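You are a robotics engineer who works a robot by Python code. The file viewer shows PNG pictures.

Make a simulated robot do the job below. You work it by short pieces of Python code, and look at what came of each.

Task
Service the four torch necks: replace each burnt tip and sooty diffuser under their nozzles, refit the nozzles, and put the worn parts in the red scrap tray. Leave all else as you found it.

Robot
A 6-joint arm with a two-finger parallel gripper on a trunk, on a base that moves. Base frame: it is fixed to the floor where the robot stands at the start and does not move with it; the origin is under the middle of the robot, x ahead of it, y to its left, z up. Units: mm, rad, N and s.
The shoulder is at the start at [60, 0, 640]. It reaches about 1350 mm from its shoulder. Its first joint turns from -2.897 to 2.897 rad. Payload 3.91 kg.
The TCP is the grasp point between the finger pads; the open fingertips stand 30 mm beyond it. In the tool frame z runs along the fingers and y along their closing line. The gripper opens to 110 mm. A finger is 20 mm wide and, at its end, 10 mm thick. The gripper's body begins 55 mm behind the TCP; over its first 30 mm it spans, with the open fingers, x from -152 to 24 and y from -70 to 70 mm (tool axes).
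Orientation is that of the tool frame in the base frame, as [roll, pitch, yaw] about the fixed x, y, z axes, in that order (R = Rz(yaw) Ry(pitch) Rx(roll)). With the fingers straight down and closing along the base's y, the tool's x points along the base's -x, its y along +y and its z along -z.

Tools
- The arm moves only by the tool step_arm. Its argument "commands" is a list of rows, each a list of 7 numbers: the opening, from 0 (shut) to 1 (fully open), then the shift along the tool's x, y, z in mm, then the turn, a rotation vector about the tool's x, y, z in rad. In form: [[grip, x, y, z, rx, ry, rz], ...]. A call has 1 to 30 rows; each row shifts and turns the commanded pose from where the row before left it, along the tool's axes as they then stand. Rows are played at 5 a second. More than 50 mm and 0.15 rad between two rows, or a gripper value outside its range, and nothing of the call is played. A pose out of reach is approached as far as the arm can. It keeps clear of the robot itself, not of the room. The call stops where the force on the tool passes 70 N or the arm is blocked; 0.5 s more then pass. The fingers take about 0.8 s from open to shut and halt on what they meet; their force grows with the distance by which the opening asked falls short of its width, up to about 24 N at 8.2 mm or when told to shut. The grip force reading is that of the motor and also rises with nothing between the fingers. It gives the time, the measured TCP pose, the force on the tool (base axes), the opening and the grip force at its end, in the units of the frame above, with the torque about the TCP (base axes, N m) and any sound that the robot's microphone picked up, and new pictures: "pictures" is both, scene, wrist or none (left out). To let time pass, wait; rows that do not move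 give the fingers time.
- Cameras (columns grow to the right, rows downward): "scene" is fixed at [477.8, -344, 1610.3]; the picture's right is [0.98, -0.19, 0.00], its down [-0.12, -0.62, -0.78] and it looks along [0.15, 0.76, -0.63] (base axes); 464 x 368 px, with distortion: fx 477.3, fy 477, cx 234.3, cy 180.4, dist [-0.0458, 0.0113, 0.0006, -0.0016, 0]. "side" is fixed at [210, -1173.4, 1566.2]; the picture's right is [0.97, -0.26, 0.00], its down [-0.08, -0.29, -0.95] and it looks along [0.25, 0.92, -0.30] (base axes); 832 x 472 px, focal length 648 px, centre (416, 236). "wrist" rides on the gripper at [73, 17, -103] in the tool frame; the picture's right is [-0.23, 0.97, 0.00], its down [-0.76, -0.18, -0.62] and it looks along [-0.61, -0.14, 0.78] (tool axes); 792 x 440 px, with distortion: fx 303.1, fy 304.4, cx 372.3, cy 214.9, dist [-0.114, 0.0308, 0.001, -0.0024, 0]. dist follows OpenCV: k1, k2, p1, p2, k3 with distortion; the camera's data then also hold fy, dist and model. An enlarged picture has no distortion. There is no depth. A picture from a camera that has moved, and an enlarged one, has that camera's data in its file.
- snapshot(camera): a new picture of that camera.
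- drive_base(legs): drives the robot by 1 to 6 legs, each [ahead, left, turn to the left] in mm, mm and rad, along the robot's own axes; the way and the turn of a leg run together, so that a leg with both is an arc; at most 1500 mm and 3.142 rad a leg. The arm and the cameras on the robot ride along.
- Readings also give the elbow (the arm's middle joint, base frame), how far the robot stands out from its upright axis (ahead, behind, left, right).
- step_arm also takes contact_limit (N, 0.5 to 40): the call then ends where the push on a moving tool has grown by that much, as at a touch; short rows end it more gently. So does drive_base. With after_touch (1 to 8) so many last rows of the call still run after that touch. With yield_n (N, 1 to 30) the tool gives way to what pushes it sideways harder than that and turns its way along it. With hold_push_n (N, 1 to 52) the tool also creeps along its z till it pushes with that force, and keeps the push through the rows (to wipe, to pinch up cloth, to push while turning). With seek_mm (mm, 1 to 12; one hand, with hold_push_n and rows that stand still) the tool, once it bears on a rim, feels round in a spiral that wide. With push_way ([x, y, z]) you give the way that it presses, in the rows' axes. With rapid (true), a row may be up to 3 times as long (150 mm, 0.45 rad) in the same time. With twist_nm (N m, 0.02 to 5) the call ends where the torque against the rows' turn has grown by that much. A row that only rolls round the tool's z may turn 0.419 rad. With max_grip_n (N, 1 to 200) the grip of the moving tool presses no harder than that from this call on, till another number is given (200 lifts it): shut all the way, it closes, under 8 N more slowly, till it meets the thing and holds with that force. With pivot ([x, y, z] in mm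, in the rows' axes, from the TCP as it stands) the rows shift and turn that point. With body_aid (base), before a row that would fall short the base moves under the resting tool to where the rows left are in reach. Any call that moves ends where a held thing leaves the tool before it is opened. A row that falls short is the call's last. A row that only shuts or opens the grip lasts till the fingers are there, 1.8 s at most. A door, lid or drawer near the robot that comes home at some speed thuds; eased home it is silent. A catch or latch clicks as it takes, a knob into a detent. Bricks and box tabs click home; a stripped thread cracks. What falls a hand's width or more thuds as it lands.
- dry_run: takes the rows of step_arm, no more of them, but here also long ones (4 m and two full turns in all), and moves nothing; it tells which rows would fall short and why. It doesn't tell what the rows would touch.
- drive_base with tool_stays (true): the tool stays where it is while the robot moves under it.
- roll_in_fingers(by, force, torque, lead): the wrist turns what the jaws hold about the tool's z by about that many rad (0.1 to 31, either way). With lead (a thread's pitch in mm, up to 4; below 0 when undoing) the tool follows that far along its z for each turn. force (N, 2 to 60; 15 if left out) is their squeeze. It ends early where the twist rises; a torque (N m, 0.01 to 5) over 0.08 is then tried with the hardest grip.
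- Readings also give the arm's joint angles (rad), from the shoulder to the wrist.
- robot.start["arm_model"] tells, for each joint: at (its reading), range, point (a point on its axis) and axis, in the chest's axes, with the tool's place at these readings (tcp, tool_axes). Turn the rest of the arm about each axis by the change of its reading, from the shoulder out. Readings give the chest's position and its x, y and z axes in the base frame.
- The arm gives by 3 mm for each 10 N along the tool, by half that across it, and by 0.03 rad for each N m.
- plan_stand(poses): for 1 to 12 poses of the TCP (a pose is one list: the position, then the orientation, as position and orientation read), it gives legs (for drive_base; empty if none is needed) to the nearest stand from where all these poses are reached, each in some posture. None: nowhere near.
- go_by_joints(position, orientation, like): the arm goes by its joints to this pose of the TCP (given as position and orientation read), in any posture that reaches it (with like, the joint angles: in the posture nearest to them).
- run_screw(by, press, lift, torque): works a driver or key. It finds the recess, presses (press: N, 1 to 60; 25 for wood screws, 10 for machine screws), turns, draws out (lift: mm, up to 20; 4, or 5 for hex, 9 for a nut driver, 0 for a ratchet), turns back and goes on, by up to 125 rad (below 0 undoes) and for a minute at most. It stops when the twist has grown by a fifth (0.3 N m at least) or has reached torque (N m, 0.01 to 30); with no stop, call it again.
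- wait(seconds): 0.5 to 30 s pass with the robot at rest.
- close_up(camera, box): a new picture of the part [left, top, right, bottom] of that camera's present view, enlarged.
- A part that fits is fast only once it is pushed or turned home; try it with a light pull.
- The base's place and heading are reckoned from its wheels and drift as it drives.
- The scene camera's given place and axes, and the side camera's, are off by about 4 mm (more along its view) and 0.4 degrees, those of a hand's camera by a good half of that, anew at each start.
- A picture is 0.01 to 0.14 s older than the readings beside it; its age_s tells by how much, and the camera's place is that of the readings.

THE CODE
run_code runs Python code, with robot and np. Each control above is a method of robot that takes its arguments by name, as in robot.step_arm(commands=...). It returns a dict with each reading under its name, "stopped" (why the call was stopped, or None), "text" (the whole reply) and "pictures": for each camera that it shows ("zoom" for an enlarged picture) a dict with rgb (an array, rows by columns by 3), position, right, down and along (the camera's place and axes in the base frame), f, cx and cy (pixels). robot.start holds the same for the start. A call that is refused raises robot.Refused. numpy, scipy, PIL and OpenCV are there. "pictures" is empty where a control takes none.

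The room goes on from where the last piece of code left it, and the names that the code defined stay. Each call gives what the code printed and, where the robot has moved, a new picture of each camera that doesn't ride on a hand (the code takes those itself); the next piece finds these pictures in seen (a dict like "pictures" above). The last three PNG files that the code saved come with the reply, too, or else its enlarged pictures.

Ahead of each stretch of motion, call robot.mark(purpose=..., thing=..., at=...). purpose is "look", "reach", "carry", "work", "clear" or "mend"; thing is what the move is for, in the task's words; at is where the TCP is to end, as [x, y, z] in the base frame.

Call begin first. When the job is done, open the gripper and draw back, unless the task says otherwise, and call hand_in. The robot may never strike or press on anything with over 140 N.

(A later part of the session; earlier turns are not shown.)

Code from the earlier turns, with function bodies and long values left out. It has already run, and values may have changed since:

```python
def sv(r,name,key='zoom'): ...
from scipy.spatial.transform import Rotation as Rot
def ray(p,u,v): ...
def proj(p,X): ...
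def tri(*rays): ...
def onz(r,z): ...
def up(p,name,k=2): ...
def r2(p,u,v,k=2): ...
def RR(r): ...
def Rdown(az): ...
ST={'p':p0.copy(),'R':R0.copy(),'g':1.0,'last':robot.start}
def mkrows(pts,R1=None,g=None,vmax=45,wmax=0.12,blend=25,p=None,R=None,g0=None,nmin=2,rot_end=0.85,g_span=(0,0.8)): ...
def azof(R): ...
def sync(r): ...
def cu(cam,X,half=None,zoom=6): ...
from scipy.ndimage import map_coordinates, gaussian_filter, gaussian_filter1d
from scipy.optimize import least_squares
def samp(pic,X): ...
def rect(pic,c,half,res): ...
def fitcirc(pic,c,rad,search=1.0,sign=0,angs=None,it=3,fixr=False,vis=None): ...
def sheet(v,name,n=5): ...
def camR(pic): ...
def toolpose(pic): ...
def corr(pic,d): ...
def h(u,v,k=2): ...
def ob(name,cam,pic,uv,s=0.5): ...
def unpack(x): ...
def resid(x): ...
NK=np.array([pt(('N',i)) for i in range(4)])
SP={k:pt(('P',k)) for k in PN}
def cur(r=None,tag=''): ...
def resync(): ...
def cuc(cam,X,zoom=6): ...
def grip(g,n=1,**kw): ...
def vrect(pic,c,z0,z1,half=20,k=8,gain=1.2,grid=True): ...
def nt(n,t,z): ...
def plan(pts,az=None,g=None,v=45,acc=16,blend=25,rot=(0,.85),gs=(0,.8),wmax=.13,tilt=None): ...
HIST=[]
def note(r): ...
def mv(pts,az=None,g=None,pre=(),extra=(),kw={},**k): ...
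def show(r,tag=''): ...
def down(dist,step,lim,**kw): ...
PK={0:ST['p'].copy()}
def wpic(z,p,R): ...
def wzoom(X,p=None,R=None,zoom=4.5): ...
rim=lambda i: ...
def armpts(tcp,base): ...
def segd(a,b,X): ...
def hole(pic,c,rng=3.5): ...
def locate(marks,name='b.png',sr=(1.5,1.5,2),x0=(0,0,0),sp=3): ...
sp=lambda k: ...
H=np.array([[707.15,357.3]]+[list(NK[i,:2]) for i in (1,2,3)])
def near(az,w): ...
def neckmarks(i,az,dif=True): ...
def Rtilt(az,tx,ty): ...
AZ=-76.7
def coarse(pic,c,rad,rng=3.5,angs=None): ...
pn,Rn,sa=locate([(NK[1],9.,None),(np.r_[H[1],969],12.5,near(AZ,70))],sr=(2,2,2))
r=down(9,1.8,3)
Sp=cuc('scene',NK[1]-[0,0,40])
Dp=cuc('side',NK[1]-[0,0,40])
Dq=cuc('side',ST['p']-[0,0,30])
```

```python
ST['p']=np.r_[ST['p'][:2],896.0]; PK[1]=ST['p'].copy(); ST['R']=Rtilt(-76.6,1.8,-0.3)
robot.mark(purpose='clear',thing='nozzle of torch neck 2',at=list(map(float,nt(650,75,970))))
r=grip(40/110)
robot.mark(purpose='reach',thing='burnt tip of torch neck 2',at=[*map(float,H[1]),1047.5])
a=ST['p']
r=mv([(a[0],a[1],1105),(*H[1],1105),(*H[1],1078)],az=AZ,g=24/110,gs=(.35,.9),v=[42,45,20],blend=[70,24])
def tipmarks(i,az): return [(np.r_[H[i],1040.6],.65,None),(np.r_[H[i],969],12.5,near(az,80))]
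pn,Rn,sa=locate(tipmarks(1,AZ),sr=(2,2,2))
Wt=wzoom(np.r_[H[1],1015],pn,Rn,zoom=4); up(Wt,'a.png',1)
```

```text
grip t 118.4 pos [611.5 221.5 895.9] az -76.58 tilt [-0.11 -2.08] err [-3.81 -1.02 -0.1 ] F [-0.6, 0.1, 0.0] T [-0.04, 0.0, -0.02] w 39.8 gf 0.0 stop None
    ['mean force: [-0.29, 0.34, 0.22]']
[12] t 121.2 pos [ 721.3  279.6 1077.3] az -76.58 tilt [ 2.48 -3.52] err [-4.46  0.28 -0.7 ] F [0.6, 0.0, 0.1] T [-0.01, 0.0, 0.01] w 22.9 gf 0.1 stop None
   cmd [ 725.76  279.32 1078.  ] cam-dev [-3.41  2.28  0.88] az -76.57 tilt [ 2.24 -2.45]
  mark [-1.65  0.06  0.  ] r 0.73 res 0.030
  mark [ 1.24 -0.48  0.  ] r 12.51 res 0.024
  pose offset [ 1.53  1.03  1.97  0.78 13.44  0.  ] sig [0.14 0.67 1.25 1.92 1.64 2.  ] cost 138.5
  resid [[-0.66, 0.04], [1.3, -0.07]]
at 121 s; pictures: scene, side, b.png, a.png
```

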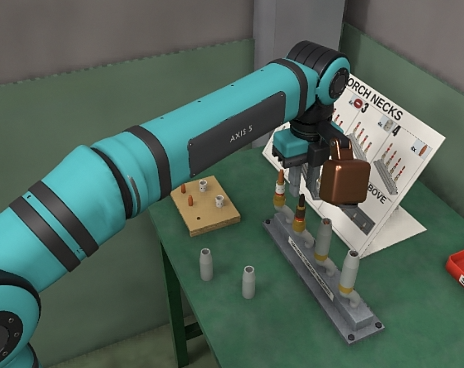

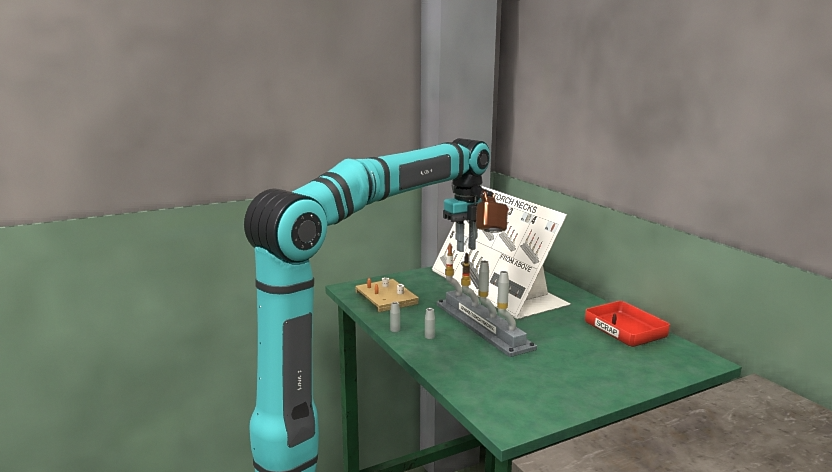

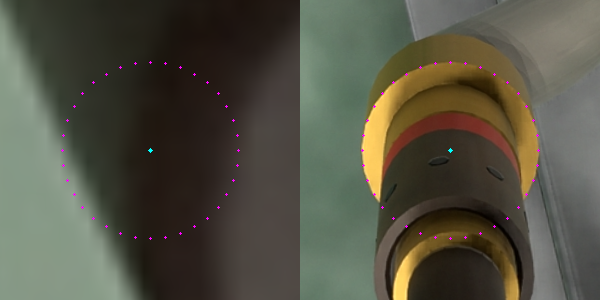

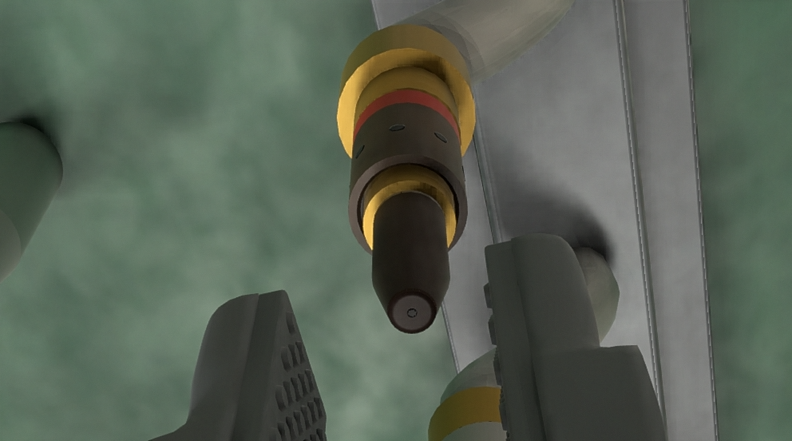

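```python
def pnp(obs,sr=(2,2,2),sp=(3,3,1.0)):
    p,R=ST['p'],ST['R']
    def f(x):
        Rn=Rot.from_rotvec(x[3:]/1000).as_matrix()@R
        return np.r_[np.concatenate([(proj(wpic(z,p+x[:3],Rn),X)[0]-uv)/1.0 for z,uv,X in obs]),x[3:]/np.array(sr),x[:3]/np.array(sp)]
    o=least_squares(f,np.zeros(6)); print('  pose offset',o.x,'cost %.1f'%(2*o.cost)); return p+o.x[:3]
z=wpic(Wt,ST['p'],ST['R']); X1=np.r_[H[1],1040.6]; X2=np.r_[H[1],969]
c1=fitcirc(z,onz(ray(z,412,313),1040.6),.65,search=.25); c2=fitcirc(z,X2+[1.24,-.48,0],12.5,search=.5,angs=near(AZ,80)); print(c1[0]-X1,c1[1:],c2[0]-X2,c2[1:])
pn=pnp([(z,proj(z,c1[0])[0],X1),(z,proj(z,c2[0])[0],X2)])
assert np.linalg.norm(pn-ST['p'])<3
ST['p']=pn
r=mv([(*H[1],1070),(*H[1],1047.5)],v=[12,15],blend=4,g=19/110,extra=[[0,0,0,0,0,0,0]])
Wa_=wzoom(np.r_[H[1],1025],zoom=6); up(Wa_,'a.png',1)
robot.mark(purpose='work',thing='burnt tip of torch neck 2',at=[*map(float,H[1]),1052])
r=robot.step_arm(commands=[[0,0,0,-1,0,0,0]]*3+[[0,0,0,0,0,0,0]]*2); show(r); note(r)
Wb_=wzoom(np.r_[H[1],1025],zoom=6); up(Wb_,'b.png',1)
Dt=cuc('side',np.r_[H[1],1020]); St=cuc('scene',np.r_[H[1],1020])
sheet([vrect(Dt,H[1],995,1050,k=12,half=16),vrect(St,H[1],995,1050,k=12,half=16)],'c.png')
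```

```text
[ 1.49 -0.7   0.  ] (np.float64(0.7067686868527243), np.float64(0.020355768592296396)) [ 1.22 -0.48  0.  ] (np.float64(12.523299083675585), np.float64(0.02866200523936324))
  pose offset [-1.45  0.46 -0.39 -0.51 -1.04  0.  ] cost 1.7
[4] t 122.7 pos [ 722.1  279.8 1048.8] az -76.52 tilt [ 0.59 -5.  ] err [-3.66  0.48  1.3 ] F [0.5, 0.3, 0.6] T [-0.01, 0.0, -0.03] w 9.4 gf 24.0 stop None
   cmd [ 725.76  279.32 1047.5 ] cam-dev [-1.6   0.83  0.99] az -76.48 tilt [ 1.21 -3.87]
 t 123.8 pos [ 722.4  280.3 1049.2] az -76.58 tilt [-2.84 -7.87] err [-3.36  0.98  1.7 ] F [-2.5, -1.9, -1.4] T [0.01, 0.1, 0.02] w 9.4 gf 23.9 stop None
    ['mean force: [-2.7, -1.82, -1.11]']
   cmd [ 725.76  279.32 1047.5 ] cam-dev [-2.13  0.56  2.71] az -76.55 tilt [-2.17 -5.5 ]
at 124 s; pictures: scene, side, a.png, b.png, c.png
```

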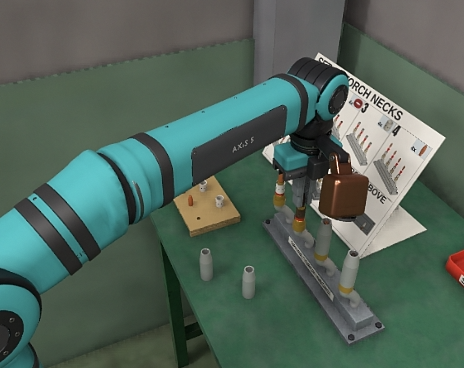

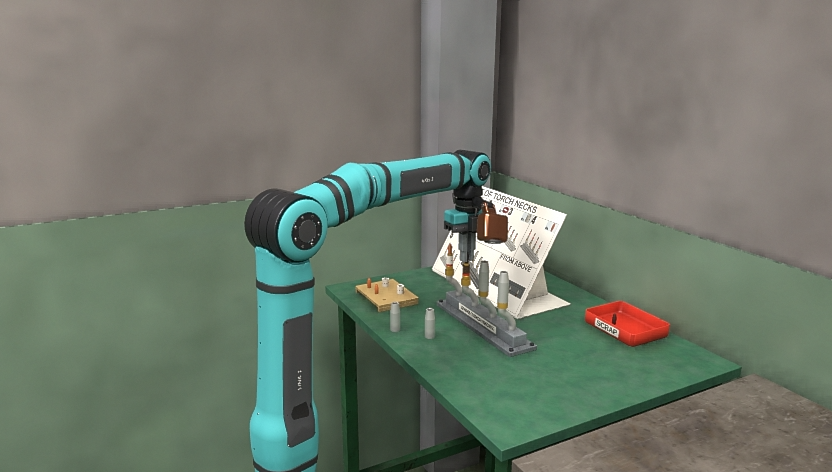

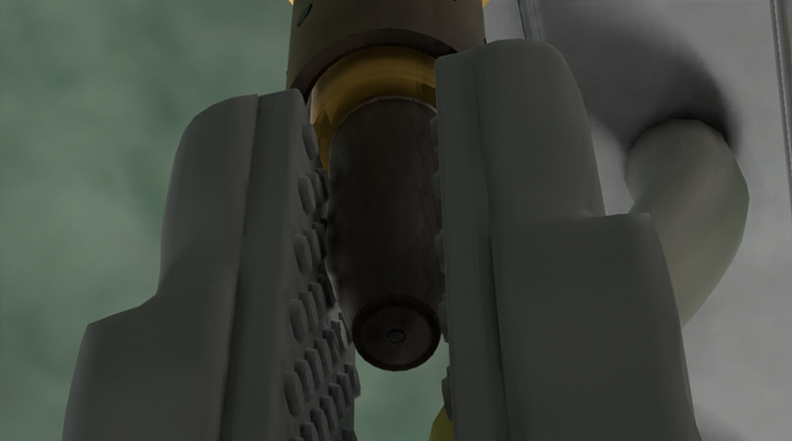

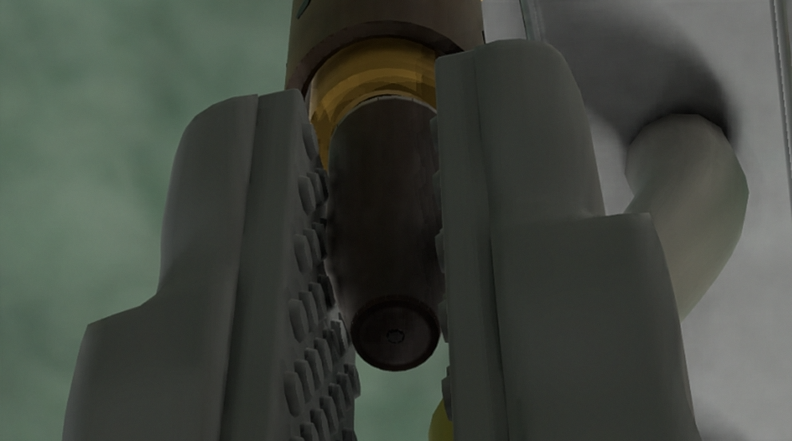

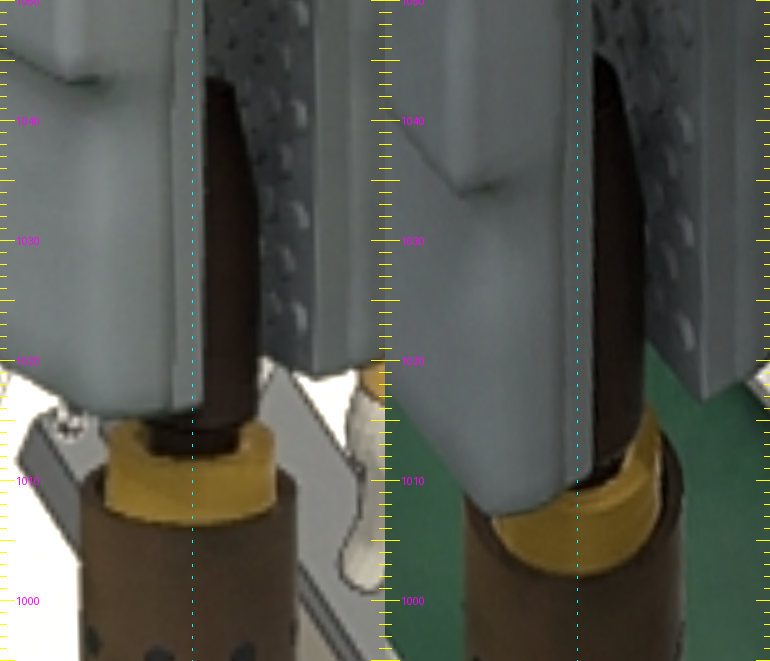

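```python
ST['p']=np.r_[H[1]+[.4,.25],1050.3]; ST['R']=Rtilt(-76.55,-1,-5.5)
robot.mark(purpose='carry',thing='burnt tip of torch neck 2',at=list(map(float,nt(1100,-138,901))))
r=mv([(*H[1],1060),(*H[1],1112),nt(1100,-138,1100),nt(1100,-138,901)],az=AZ,v=[8,35,46,40],blend=[2,30,90],kw=dict(pictures='wrist'))
up(r['pictures']['wrist'],'a.png',1)
robot.mark(purpose='clear',thing='burnt tip in the scrap tray',at=list(map(float,nt(1100,-138,1000))))
r=grip(30/110)
robot.mark(purpose='reach',thing='sooty diffuser of torch neck 2',at=[*map(float,H[1]),1022])
r=mv([nt(1100,-138,1100),(*H[1],1100),(*H[1],1056)],g=34/110,v=[45,46,20],blend=[90,25])
pn,Rn,sa=locate([(np.r_[H[1],1009.2],9.15,None),(np.r_[H[1],969],12.5,near(AZ,80))],sr=(2,2,2))
Wt=wzoom(np.r_[H[1],1005],pn,Rn,zoom=4); up(Wt,'c.png',1)
```

```text
[19] t 128.1 pos [1100.1  119.5  899. ] az -76.64 tilt [6.18 2.5 ] err [-2.14  0.74 -2.  ] F [-0.4, 0.4, -0.3] T [0.0, -0.03, 0.0] w 9.4 gf 24.4 stop None
   cmd [1102.24  118.76  901.  ] cam-dev [-0.7   3.04 -1.24] az -76.48 tilt [8.81 3.38]
grip t 128.6 pos [1100.3  120.8  901.6] az -76.70 tilt [4.47 1.06] err [-1.94  2.04  0.6 ] F [-0.3, 0.0, 0.0] T [0.01, -0.03, 0.01] w 29.6 gf 0.1 stop None
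    ['mean force: [-0.02, -0.08, 0.12]']
[18] t 132.7 pos [ 723.9  279.8 1054.2] az -76.64 tilt [4.47 1.06] err [-1.86  0.48 -1.8 ] F [-0.8, 0.4, 0.5] T [-0.03, -0.01, 0.02] w 33.2 gf 0.0 stop None
   cmd [ 725.76  279.32 1056.  ] cam-dev [-1.97  0.78 -0.58] az -76.68 tilt [5.02 2.47]
  mark [-1.77 -0.53  0.  ] r 9.28 res 0.021
  mark [-1.81 -0.71  0.  ] r 12.57 res 0.020
  pose offset [ 1.78  1.05  1.    0.27 -0.21 -0.  ] sig [0.15 0.81 1.63 1.94 1.85 2.  ] cost 0.7
  resid [[0.01, 0.03], [-0.02, -0.04]]
at 133 s; pictures: scene, side, a.png, b.png, c.png
```

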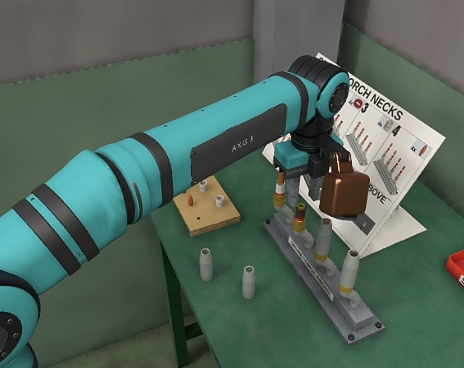

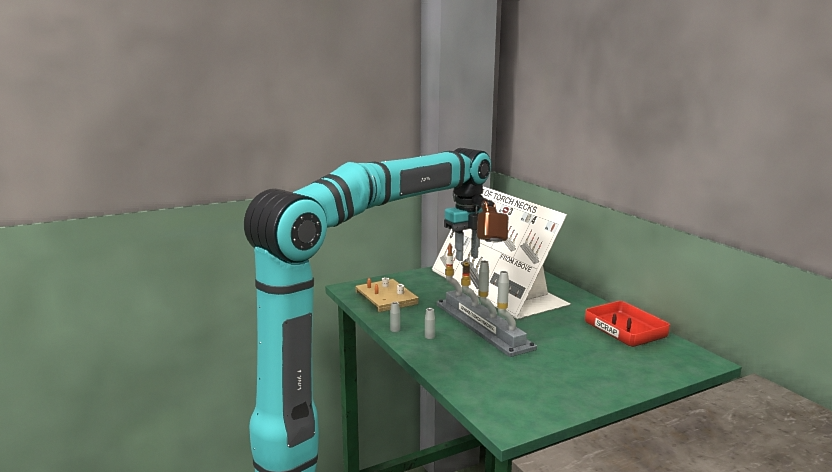

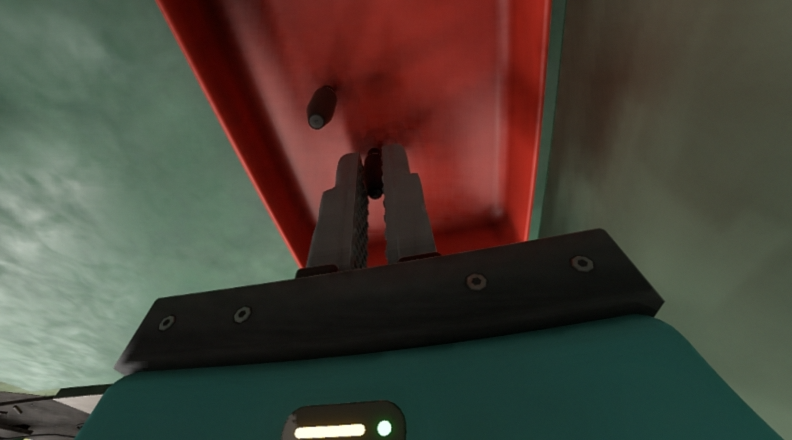

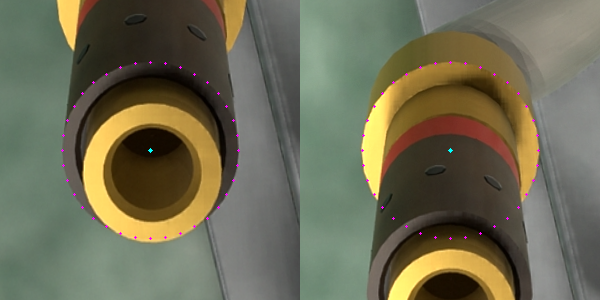

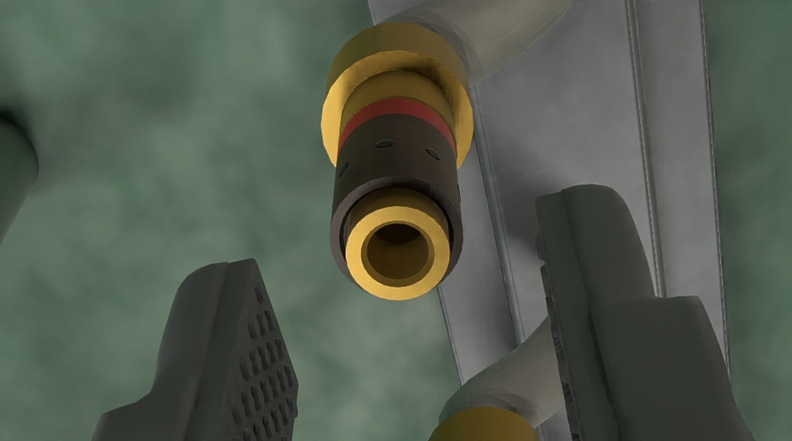

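```python
def locate(marks,name='b.png',sr=(2,2,2),x0=(0,0),sz=.5):
    hh=HIST[-1]; dz=(hh['rd'][2]+hh['cam'][2])/2-0.3-ST['p'][2]
    tl=(hh['Rr'][:2,2]+hh['Rcam'][:2,2])/2*1000; tl=(tl*2+ST['R'][:2,2]*1000)/3
    p,R=ST['p']+np.r_[x0,dz],Rtilt(azof(ST['R']),*tl); obs=[];vis=[]
    for X,rad,angs in marks:
        z=wzoom(X,p,R)
        c=hole(z,X) if rad<1 else coarse(z,X,rad,angs=angs)
        c,rr,res=fitcirc(z,c,rad,search=.3 if rad<1 else .5,angs=angs,vis=vis); obs.append((z,proj(z,c)[0],X)); print('  mark',c-X,'r %.2f res %.3f'%(rr,res))
    def f(x):
        Rn=Rot.from_rotvec(x[3:]/1000).as_matrix()@R
        return np.r_[np.concatenate([(proj(wpic(z,p+x[:3],Rn),X)[0]-uv)/1.3 for z,uv,X in obs]),x[3:]/np.array(sr),x[:3]/[3,3,sz]]
    o=least_squares(f,np.zeros(6)); pn=p+o.x[:3]; Rn=Rot.from_rotvec(o.x[3:]/1000).as_matrix()@R
    seenat=[onz(ray(wpic(z,pn,Rn),*uv),X[2]) for z,uv,X in obs]
    print('  offset',pn-ST['p'],'dzprior %.2f'%dz,'tilt',Rn[:2,2]*1000,'cost %.1f'%(2*o.cost),'resid',np.array([s-X for s,(_,_,X) in zip(seenat,obs)])[:,:2].round(2).tolist())
    if name: sheet(vis,name)
    return pn,Rn,seenat
hm=lambda i:[(np.r_[H[i],1013.6],7.0,None),(np.r_[H[i],969],12.5,near(AZ,80))]
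pn,Rn,sa=locate(hm(1),x0=(1.7,0))
assert np.linalg.norm(pn-ST['p'])<3.5
ST['p'],ST['R']=pn,Rn
r=mv([(*H[1],1046),(*H[1],1022)],az=AZ,v=[12,15],blend=4,g=28/110,extra=[[13/110,0,0,0,0,0,0]])
robot.mark(purpose='carry',thing='sooty diffuser of torch neck 2',at=list(map(float,nt(1100,-175,895))))
r=mv([(*H[1],1055)],v=8,kw=dict(contact_limit=12))
Dt=cuc('side',np.r_[H[1],1010]); St=cuc('scene',np.r_[H[1],1010])
sheet([vrect(Dt,H[1],965,1055,k=8,half=20),vrect(St,H[1],965,1055,k=8,half=20)],'c.png')
```

```text
mark [0.26 0.27 0.  ] r 7.00 res 0.012
  mark [ 0.17 -0.02  0.  ] r 12.50 res 0.022
  offset [ 1.46 -0.13 -1.38] dzprior -1.49 tilt [3.39 1.8 ] cost 1.1 resid [[0.03, 0.1], [-0.05, -0.14]]
[5] t 134.6 pos [ 721.3  278.7 1024.3] az -76.64 tilt [ 2.01 -1.58] err [-4.46 -0.62  2.3 ] F [1.8, -0.2, 1.3] T [-0.01, 0.0, 0.04] w 17.3 gf 14.4 stop None
   cmd [ 725.76  279.32 1022.  ] cam-dev [-2.57  1.08  1.38] az -76.67 tilt [ 3.92 -2.37]
[5] t 136.3 pos [ 723.1  279.1 1057.1] az -76.64 tilt [ 2.47 -3.52] err [-2.66 -0.22  2.1 ] F [-0.3, -0.4, 0.1] T [0.01, -0.01, 0.02] w 17.3 gf 14.3 stop None
   cmd [ 725.76  279.32 1055.  ] cam-dev [-1.69 -0.63  2.69] az -76.66 tilt [ 3.52 -2.51]
at 136 s; pictures: scene, side, b.png, c.png
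```

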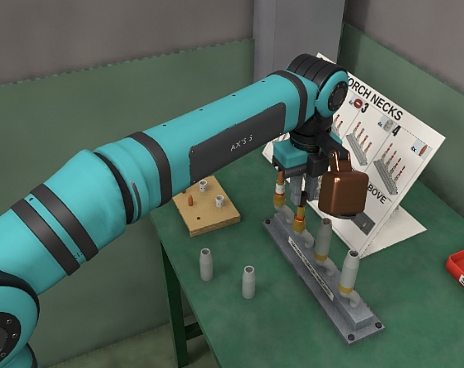

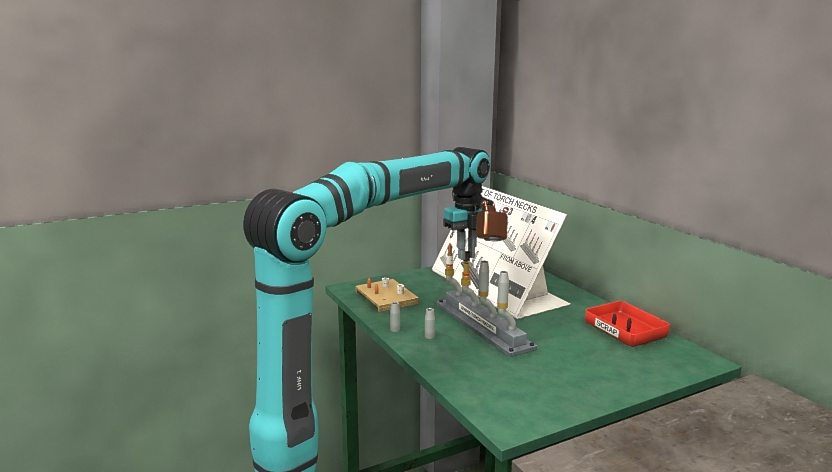

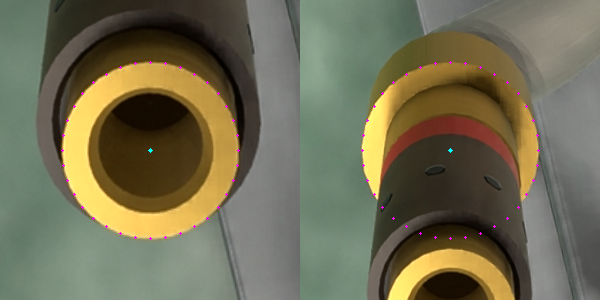

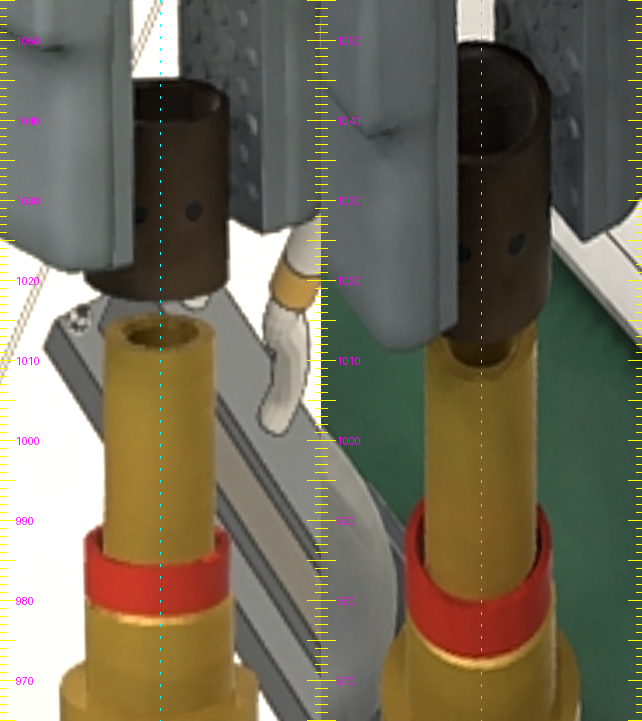

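```python
ST['p']=ST['p']+[0,0,1.5]
r=mv([(*H[1],1112),nt(1100,-172,1100),nt(1100,-172,894)],az=AZ,v=[35,46,40],blend=[30,90],kw=dict(pictures='wrist'))
up(r['pictures']['wrist'],'a.png',1)
robot.mark(purpose='clear',thing='sooty diffuser in the scrap tray',at=list(map(float,nt(1100,-172,1000))))
r=grip(32/110)
T=SP['difB']
robot.mark(purpose='reach',thing='new diffuser',at=[*map(float,T[:2]),906])
r=mv([nt(1100,-172,1110),(*T[:2],1110),(*T[:2],950),(*T[:2],934)],v=[45,47,40,10],blend=[90,70,3],kw=dict(pictures='wrist'))
up(r['pictures']['wrist'],'c.png',1)
pn,Rn,sa=locate([sp('difB'),sp('difA'),sp('tipB')])
```

```text
[19] t 140.5 pos [1105.4   86.4  893.6] az -76.58 tilt [-1.55 -0.37] err [-4.67  0.73 -0.4 ] F [0.7, 0.0, -0.2] T [-0.02, -0.02, -0.01] w 17.3 gf 14.2 stop None
   cmd [1110.07   85.67  894.  ] cam-dev [-3.35  1.15  0.85] az -76.58 tilt [1.02 0.69]
grip t 141.1 pos [1105.4   86.8  894.3] az -76.58 tilt [-1.09 -2.31] err [-4.67  1.13  0.3 ] F [-1.1, 0.5, 0.3] T [-0.01, -0.01, 0.0] w 32.8 gf 0.1 stop None
    ['mean force: [0.05, 0.08, 0.32]']
[26] t 146.7 pos [597.3 467.7 934.9] az -76.58 tilt [-1.09 -2.31] err [-2.41  1.05  0.9 ] F [0.3, -0.1, -0.6] T [-0.03, -0.01, 0.03] w 32.8 gf 0.1 stop None
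   cmd [599.71 466.65 934.  ] cam-dev [-1.84 -0.97  1.82] az -76.72 tilt [-1.54 -1.6 ]
  mark [0.26 1.14 0.  ] r 9.19 res 0.015
  mark [0.16 1.07 0.  ] r 9.20 res 0.014
  mark [0.15 1.01 0.  ] r 0.67 res 0.017
  offset [-0.23 -1.09  1.02] dzprior 1.06 tilt [-0.63 -1.44] cost 0.5 resid [[0.05, 0.06], [-0.01, -0.01], [-0.04, -0.03]]
at 147 s; pictures: scene, side, a.png, c.png, b.png
```

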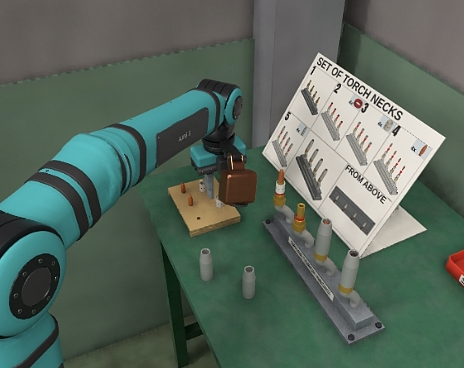

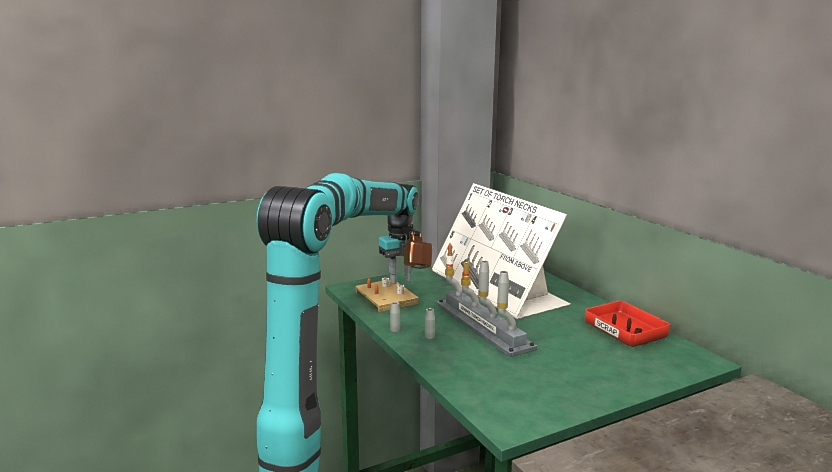

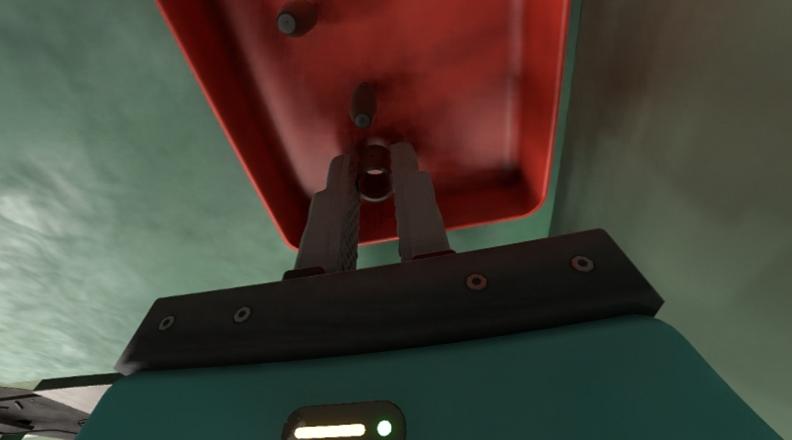

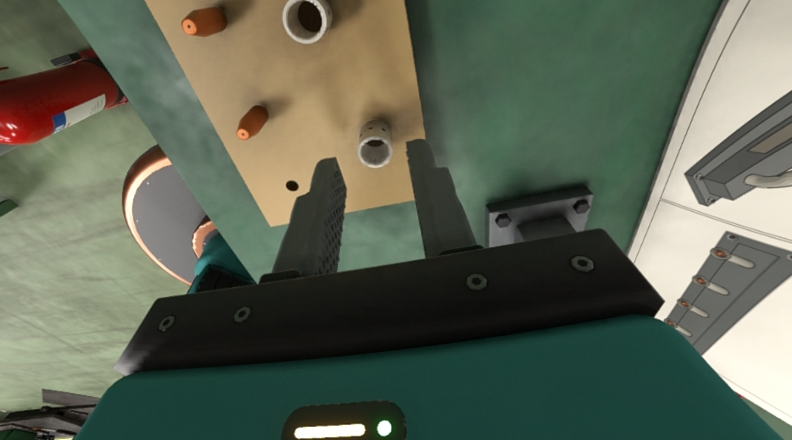

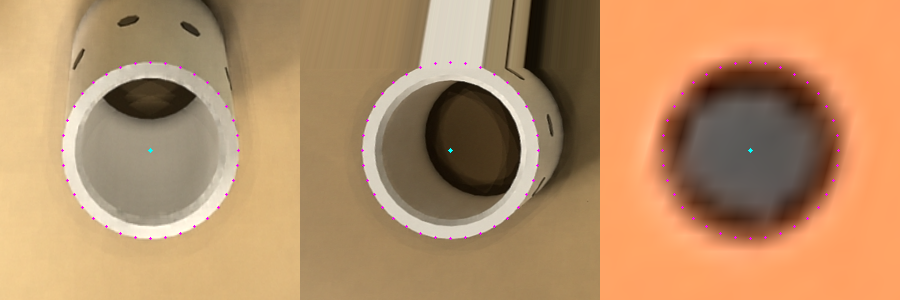

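```python
ST['p'],ST['R']=pn,Rn; T=sa[0]
r=mv([(*T[:2],926),(*T[:2],906.2)],az=AZ,v=[10,12],blend=4,g=26/110,extra=[[13/110,0,0,0,0,0,0]])
def held(rad,dz,name='a.png',angs=None):
    X=ST['p']+ST['R']@[0,0,dz]; z=wzoom(X,zoom=6); vis=[]
    c=hole(z,X,rng=2) if rad<1 else coarse(z,X,rad,rng=2,angs=angs)
    c,rr,res=fitcirc(z,c,rad,search=.3 if rad<1 else .5,vis=vis,angs=angs); up(z,name,1)
    o=ST['R'].T@(c-ST['p']); print('  held (tool frame)',o,'r %.2f res %.3f'%(rr,res)); return o
held(9.15,906.2-892.07)
robot.mark(purpose='carry',thing='new diffuser',at=[*map(float,H[1]),1023.5])
r=mv([(*T[:2],1105),(*H[1],1105),(*H[1],1070),(*H[1],1055)],v=[42,45,25,8],blend=[60,28,2])
o=held(9.15,906.2-892.07)
pn,Rn,sa=locate([(np.r_[H[1],1013.6],7.0,near(AZ,60)),(np.r_[H[1],969],12.5,near(AZ,80))])
Dt=cuc('side',np.r_[H[1],1020]); St=cuc('scene',np.r_[H[1],1020])
sheet([vrect(Dt,H[1],995,1050,k=12,half=16),vrect(St,H[1],995,1050,k=12,half=16)],'c.png')
```

```text
[5] t 148.5 pos [597.9 468.3 904.2] az -76.64 tilt [-4.93  0.88] err [-1.85  1.59 -2.  ] F [-0.5, -0.5, 0.7] T [0.04, 0.04, 0.01] w 18.0 gf 14.2 stop None
   cmd [599.75 466.71 906.2 ] cam-dev [-2.45  2.27 -0.5 ] az -76.67 tilt [-1.7   1.32]
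  held (tool frame) [-1.35  0.   14.13] r 9.31 res 0.030
[16] t 152.2 pos [ 723.7  283.  1053.8] az -76.64 tilt [-4.93  0.88] err [-2.06  3.68 -1.2 ] F [0.0, 0.2, -0.7] T [-0.01, 0.02, -0.02] w 17.9 gf 14.2 stop None
   cmd [ 725.76  279.32 1055.  ] cam-dev [-2.21  2.49 -1.43] az -76.57 tilt [-2.71  4.45]
  held (tool frame) [-1.33 -0.03 14.13] r 9.30 res 0.029
  mark [ 0.05 -3.2   0.  ] r 9.47 res 0.011
  mark [-0.13 -2.52  0.  ] r 12.52 res 0.021
  offset [-0.    2.83 -1.93] dzprior -1.62 tilt [-2.09  0.4 ] cost 7.0 resid [[0.06, -0.26], [-0.09, 0.32]]
at 152 s; pictures: scene, side, a.png, b.png, c.png
```

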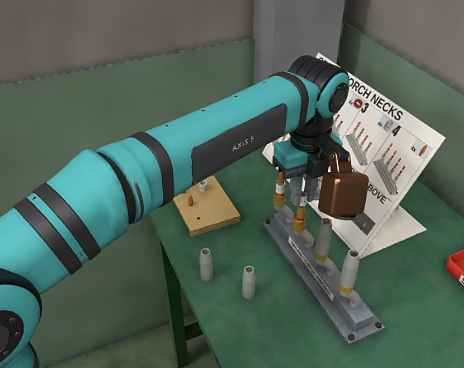

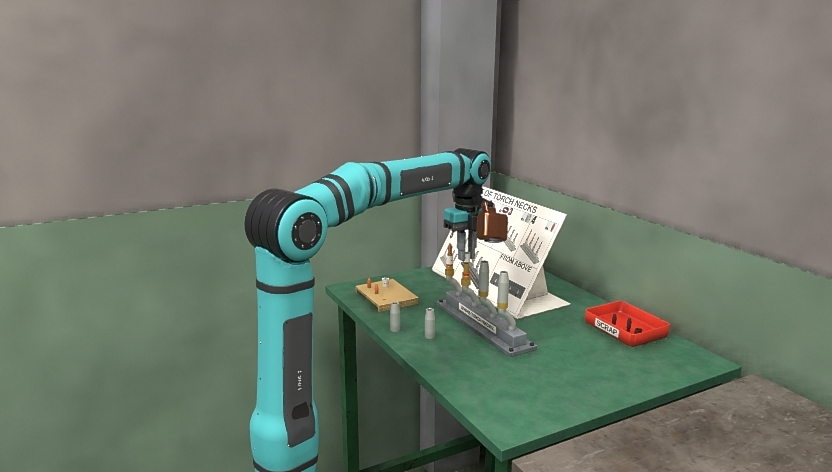

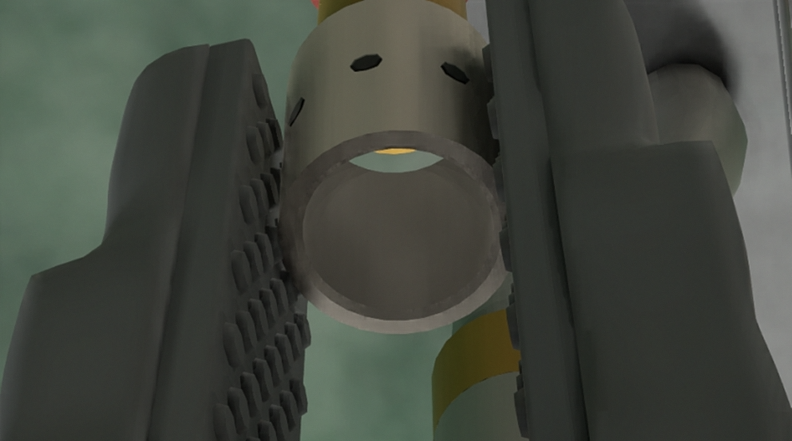

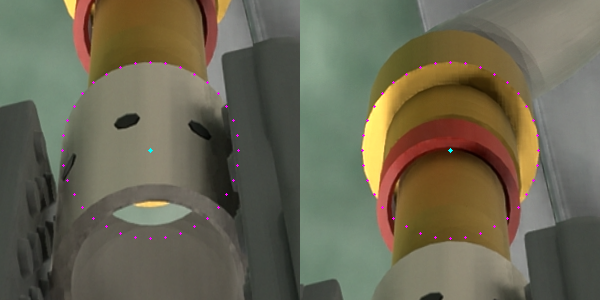

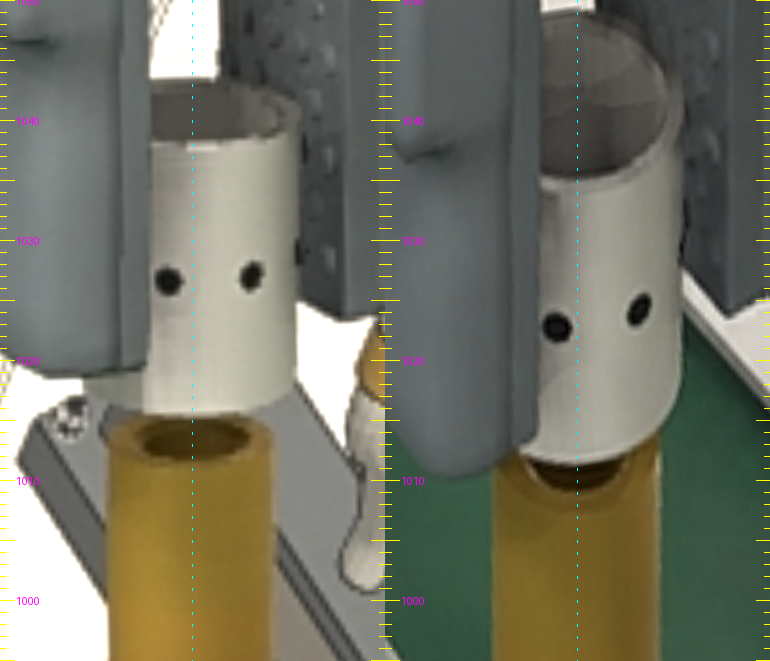

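```python
def held(rad,dz,rtrue=None,name='a.png',angs=None):
    X=ST['p']+ST['R']@[0,0,dz]; z=wzoom(X,zoom=6 if rad<9.1 else 5); vis=[]
    c=hole(z,X,rng=2) if rad<1 else coarse(z,X,rad,rng=2.5,angs=angs)
    c,rr,res=fitcirc(z,c,rad,search=.3 if rad<1 else .5,vis=vis,angs=angs); up(z,name,1)
    if rtrue: c=z['position']+(c-z['position'])*rtrue/rr
    o=ST['R'].T@(c-ST['p']); print('  held (tool frame)',o,'r %.2f res %.3f'%(rr,res)); return o
o=held(9.15,12.8,9.19); ob_=(Rdown(AZ)@o)[:2]
ST['p']=np.r_[H[1]+[0.45,1.8]-ob_,1053.0]; ST['R']=Rtilt(AZ,-2.5,1.5)
r=mv([(*(H[1]-ob_),1050.3)],az=AZ,v=2)
pn,Rn,sa=locate([(np.r_[H[1],969],12.5,near(AZ,80))]); print('diffuser off',pn[:2]+ob_-H[1])
Dt=cuc('side',np.r_[H[1],1020]); St=cuc('scene',np.r_[H[1],1020])
sheet([vrect(Dt,H[1],995,1050,k=12,half=16),vrect(St,H[1],995,1050,k=12,half=16)],'c.png')
```

```text
held (tool frame) [-0.41  0.21 12.71] r 9.20 res 0.034
[2] t 153.0 pos [ 723.4  278.9 1051.1] az -76.64 tilt [3.5  0.83] err [-2.06 -0.78  0.8 ] F [-0.4, 0.2, 0.3] T [0.0, -0.02, 0.02] w 17.9 gf 14.3 stop None
   cmd [ 725.46  279.68 1050.3 ] cam-dev [-0.98  0.97  0.53] az -76.67 tilt [3.8  0.97]
  mark [-0.27  0.16  0.  ] r 12.52 res 0.027
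  offset [ 0.27 -0.16  0.37] dzprior 0.36 tilt [2.44 0.6 ] cost 0.0 resid [[-0.0, 0.0]]
diffuser off [ 0.27 -0.16]
at 153 s; pictures: scene, side, a.png, b.png, c.png
```

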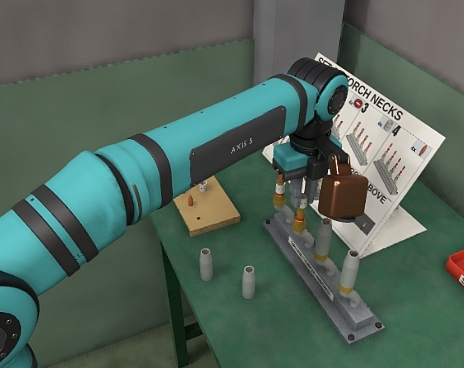

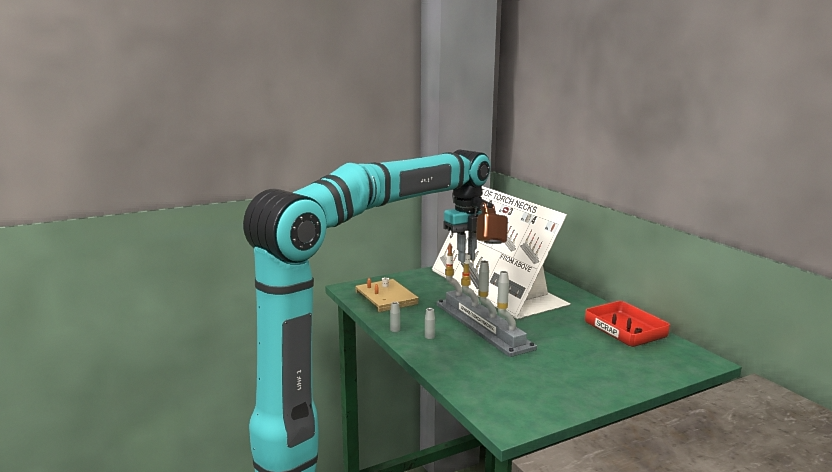

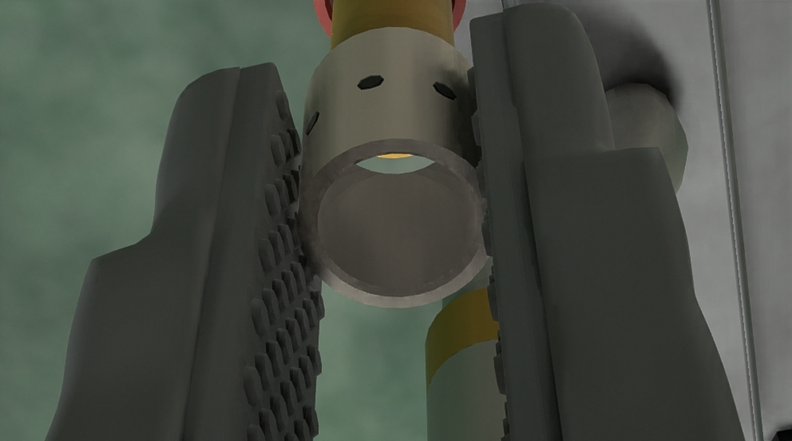

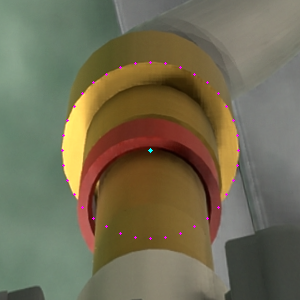

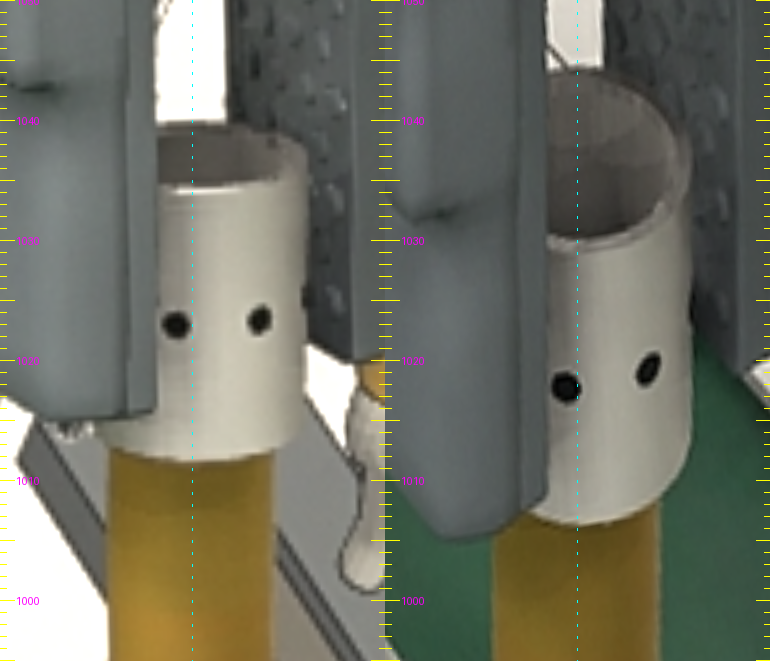

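```python
ST['p']=ST['p']+[0.33,-0.38,0.37]
r=mv([(*(H[1]-ob_),1049.7),(*(H[1]-ob_),1046),(*(H[1]-ob_),1020.5)],v=[2,2.5,5],blend=.4,kw=dict(contact_limit=5))
Dt=cuc('side',np.r_[H[1],1000]); St=cuc('scene',np.r_[H[1],1000])
sheet([vrect(Dt,H[1],970,1025,k=12,half=16),vrect(St,H[1],970,1025,k=12,half=16)],'c.png')
```

```text
[8] t 154.2 pos [ 722.1  279.6 1047.3] az -76.64 tilt [3.5  0.83] err [-3.36 -0.08 26.8 ] F [0.5, -0.8, -0.9] T [-0.01, -0.01, -0.03] w 17.9 gf 14.2 stop stopped in row 4: the force on the tool changed by as much as was asked; the commanded pose now lies on the row's line, as far along as the tool got
    ["stopped in row 4: the force on the tool changed by as much as was asked; the commanded pose now lies on the row's line, as far along as the tool got"]
   cmd [ 725.46  279.68 1020.5 ] cam-dev [-1.86  0.34 27.75] az -76.60 tilt [4.07 0.7 ]
at 154 s; pictures: scene, side, c.png
```

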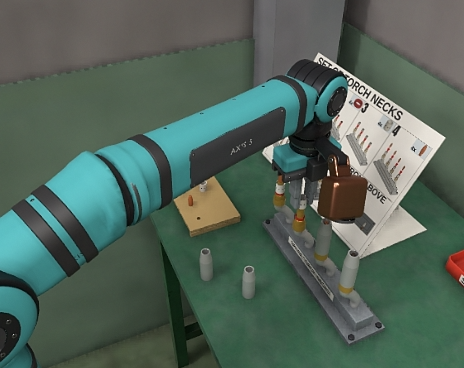

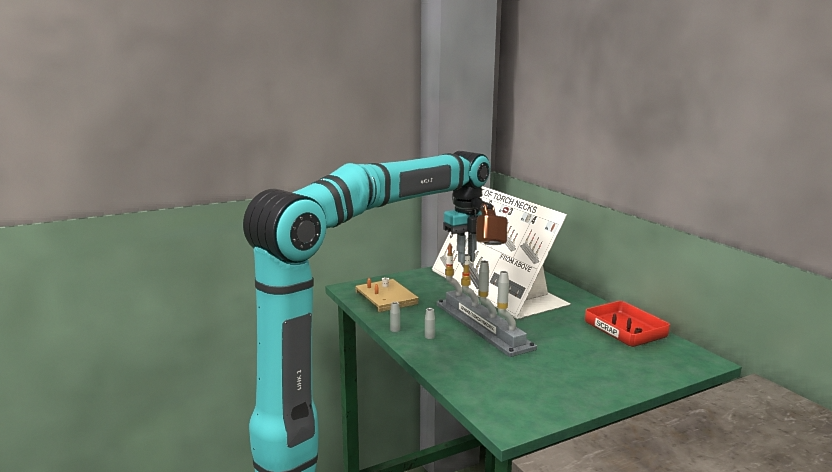

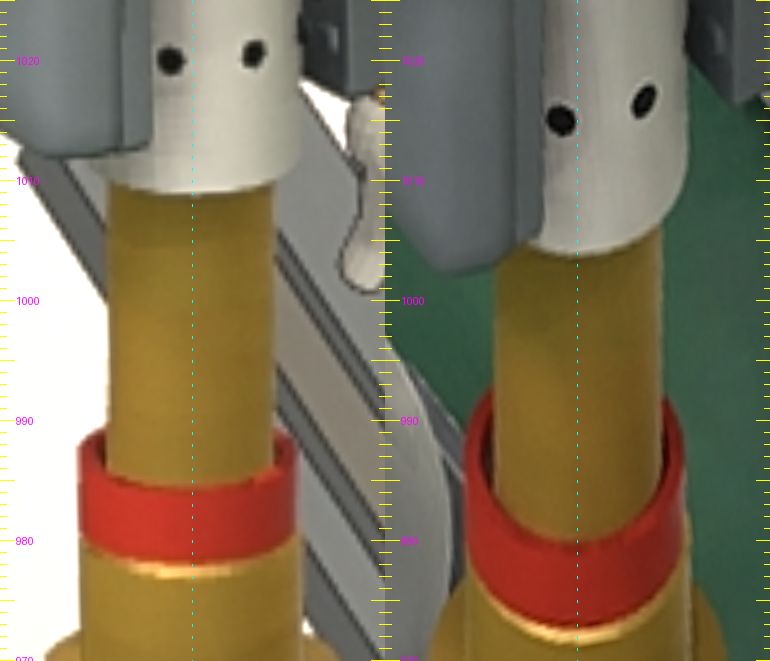

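```python
ST['p']=np.r_[H[1]-ob_,1047.5]
r=mv([(*(H[1]-ob_),1026),(*(H[1]-ob_),1021)],v=[5,2.5],blend=.4,kw=dict(contact_limit=6))
Dt=cuc('side',np.r_[H[1],1000]); St=cuc('scene',np.r_[H[1],1000])
sheet([vrect(Dt,H[1],970,1025,k=12,half=16),vrect(St,H[1],970,1025,k=12,half=16)],'c.png')
```

```text
[7] t 155.8 pos [ 722.   280.5 1034.7] az -76.64 tilt [6.41 1.52] err [-3.46  0.82 13.7 ] F [1.3, 1.6, -0.8] T [0.05, -0.04, 0.01] w 17.9 gf 14.0 stop stopped in row 5: the force on the tool changed by as much as was asked; the commanded pose now lies on the row's line, as far along as the tool got
    ["stopped in row 5: the force on the tool changed by as much as was asked; the commanded pose now lies on the row's line, as far along as the tool got"]
   cmd [ 725.46  279.68 1021.  ] cam-dev [-2.06  0.83 13.94] az -76.63 tilt [8.41 3.51]
at 156 s; pictures: scene, side, c.png
```

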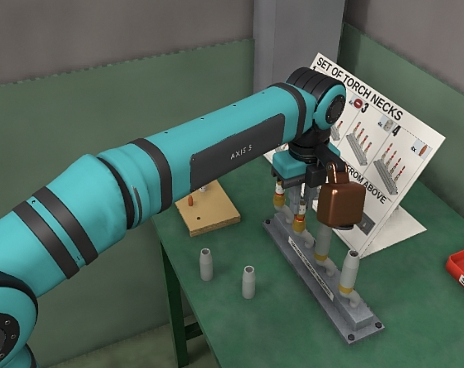

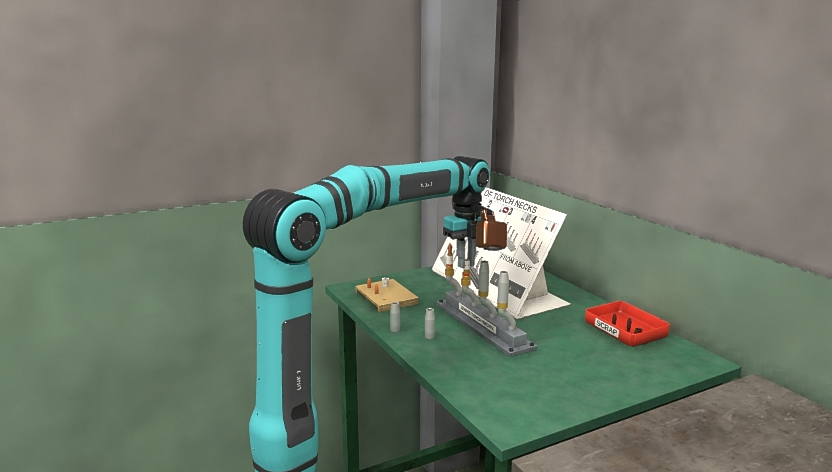

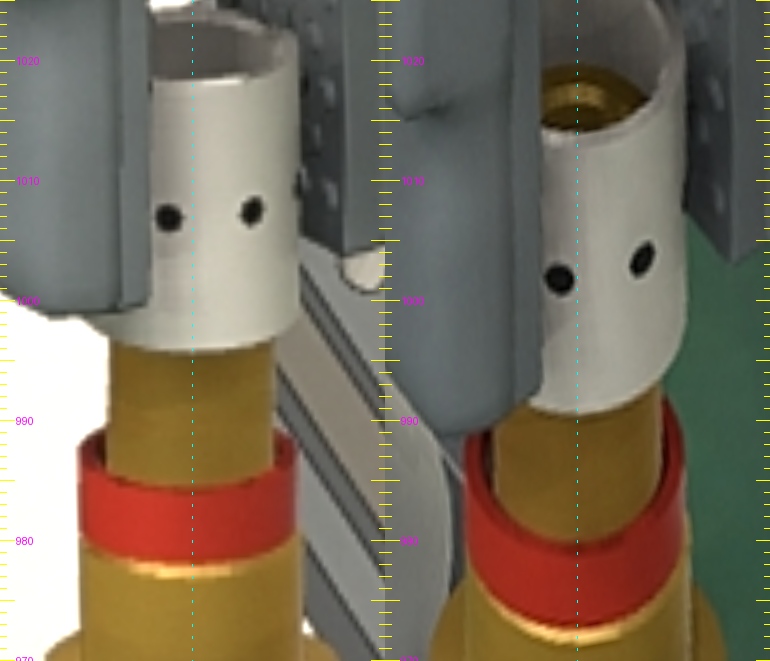

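```python
ST['p']=np.r_[H[1]-ob_-[.3,.35],1034.3]
r=mv([(*(H[1]-ob_),1032),(*(H[1]-ob_),1021.3)],v=[3,3],blend=.4,kw=dict(contact_limit=12))
Dt=cuc('side',np.r_[H[1],1000]); St=cuc('scene',np.r_[H[1],1000])
sheet([vrect(Dt,H[1],970,1025,k=12,half=16),vrect(St,H[1],970,1025,k=12,half=16)],'c.png')
```

```text
[5] t 157.3 pos [ 722.4  279.1 1022.9] az -76.64 tilt [6.41 1.52] err [-3.06 -0.58  1.6 ] F [1.3, 2.2, 2.1] T [0.07, -0.03, 0.01] w 17.9 gf 14.1 stop None
   cmd [ 725.46  279.68 1021.3 ] cam-dev [-2.38 -0.35  0.93] az -76.57 tilt [8.38 3.66]
at 157 s; pictures: scene, side, c.png
```

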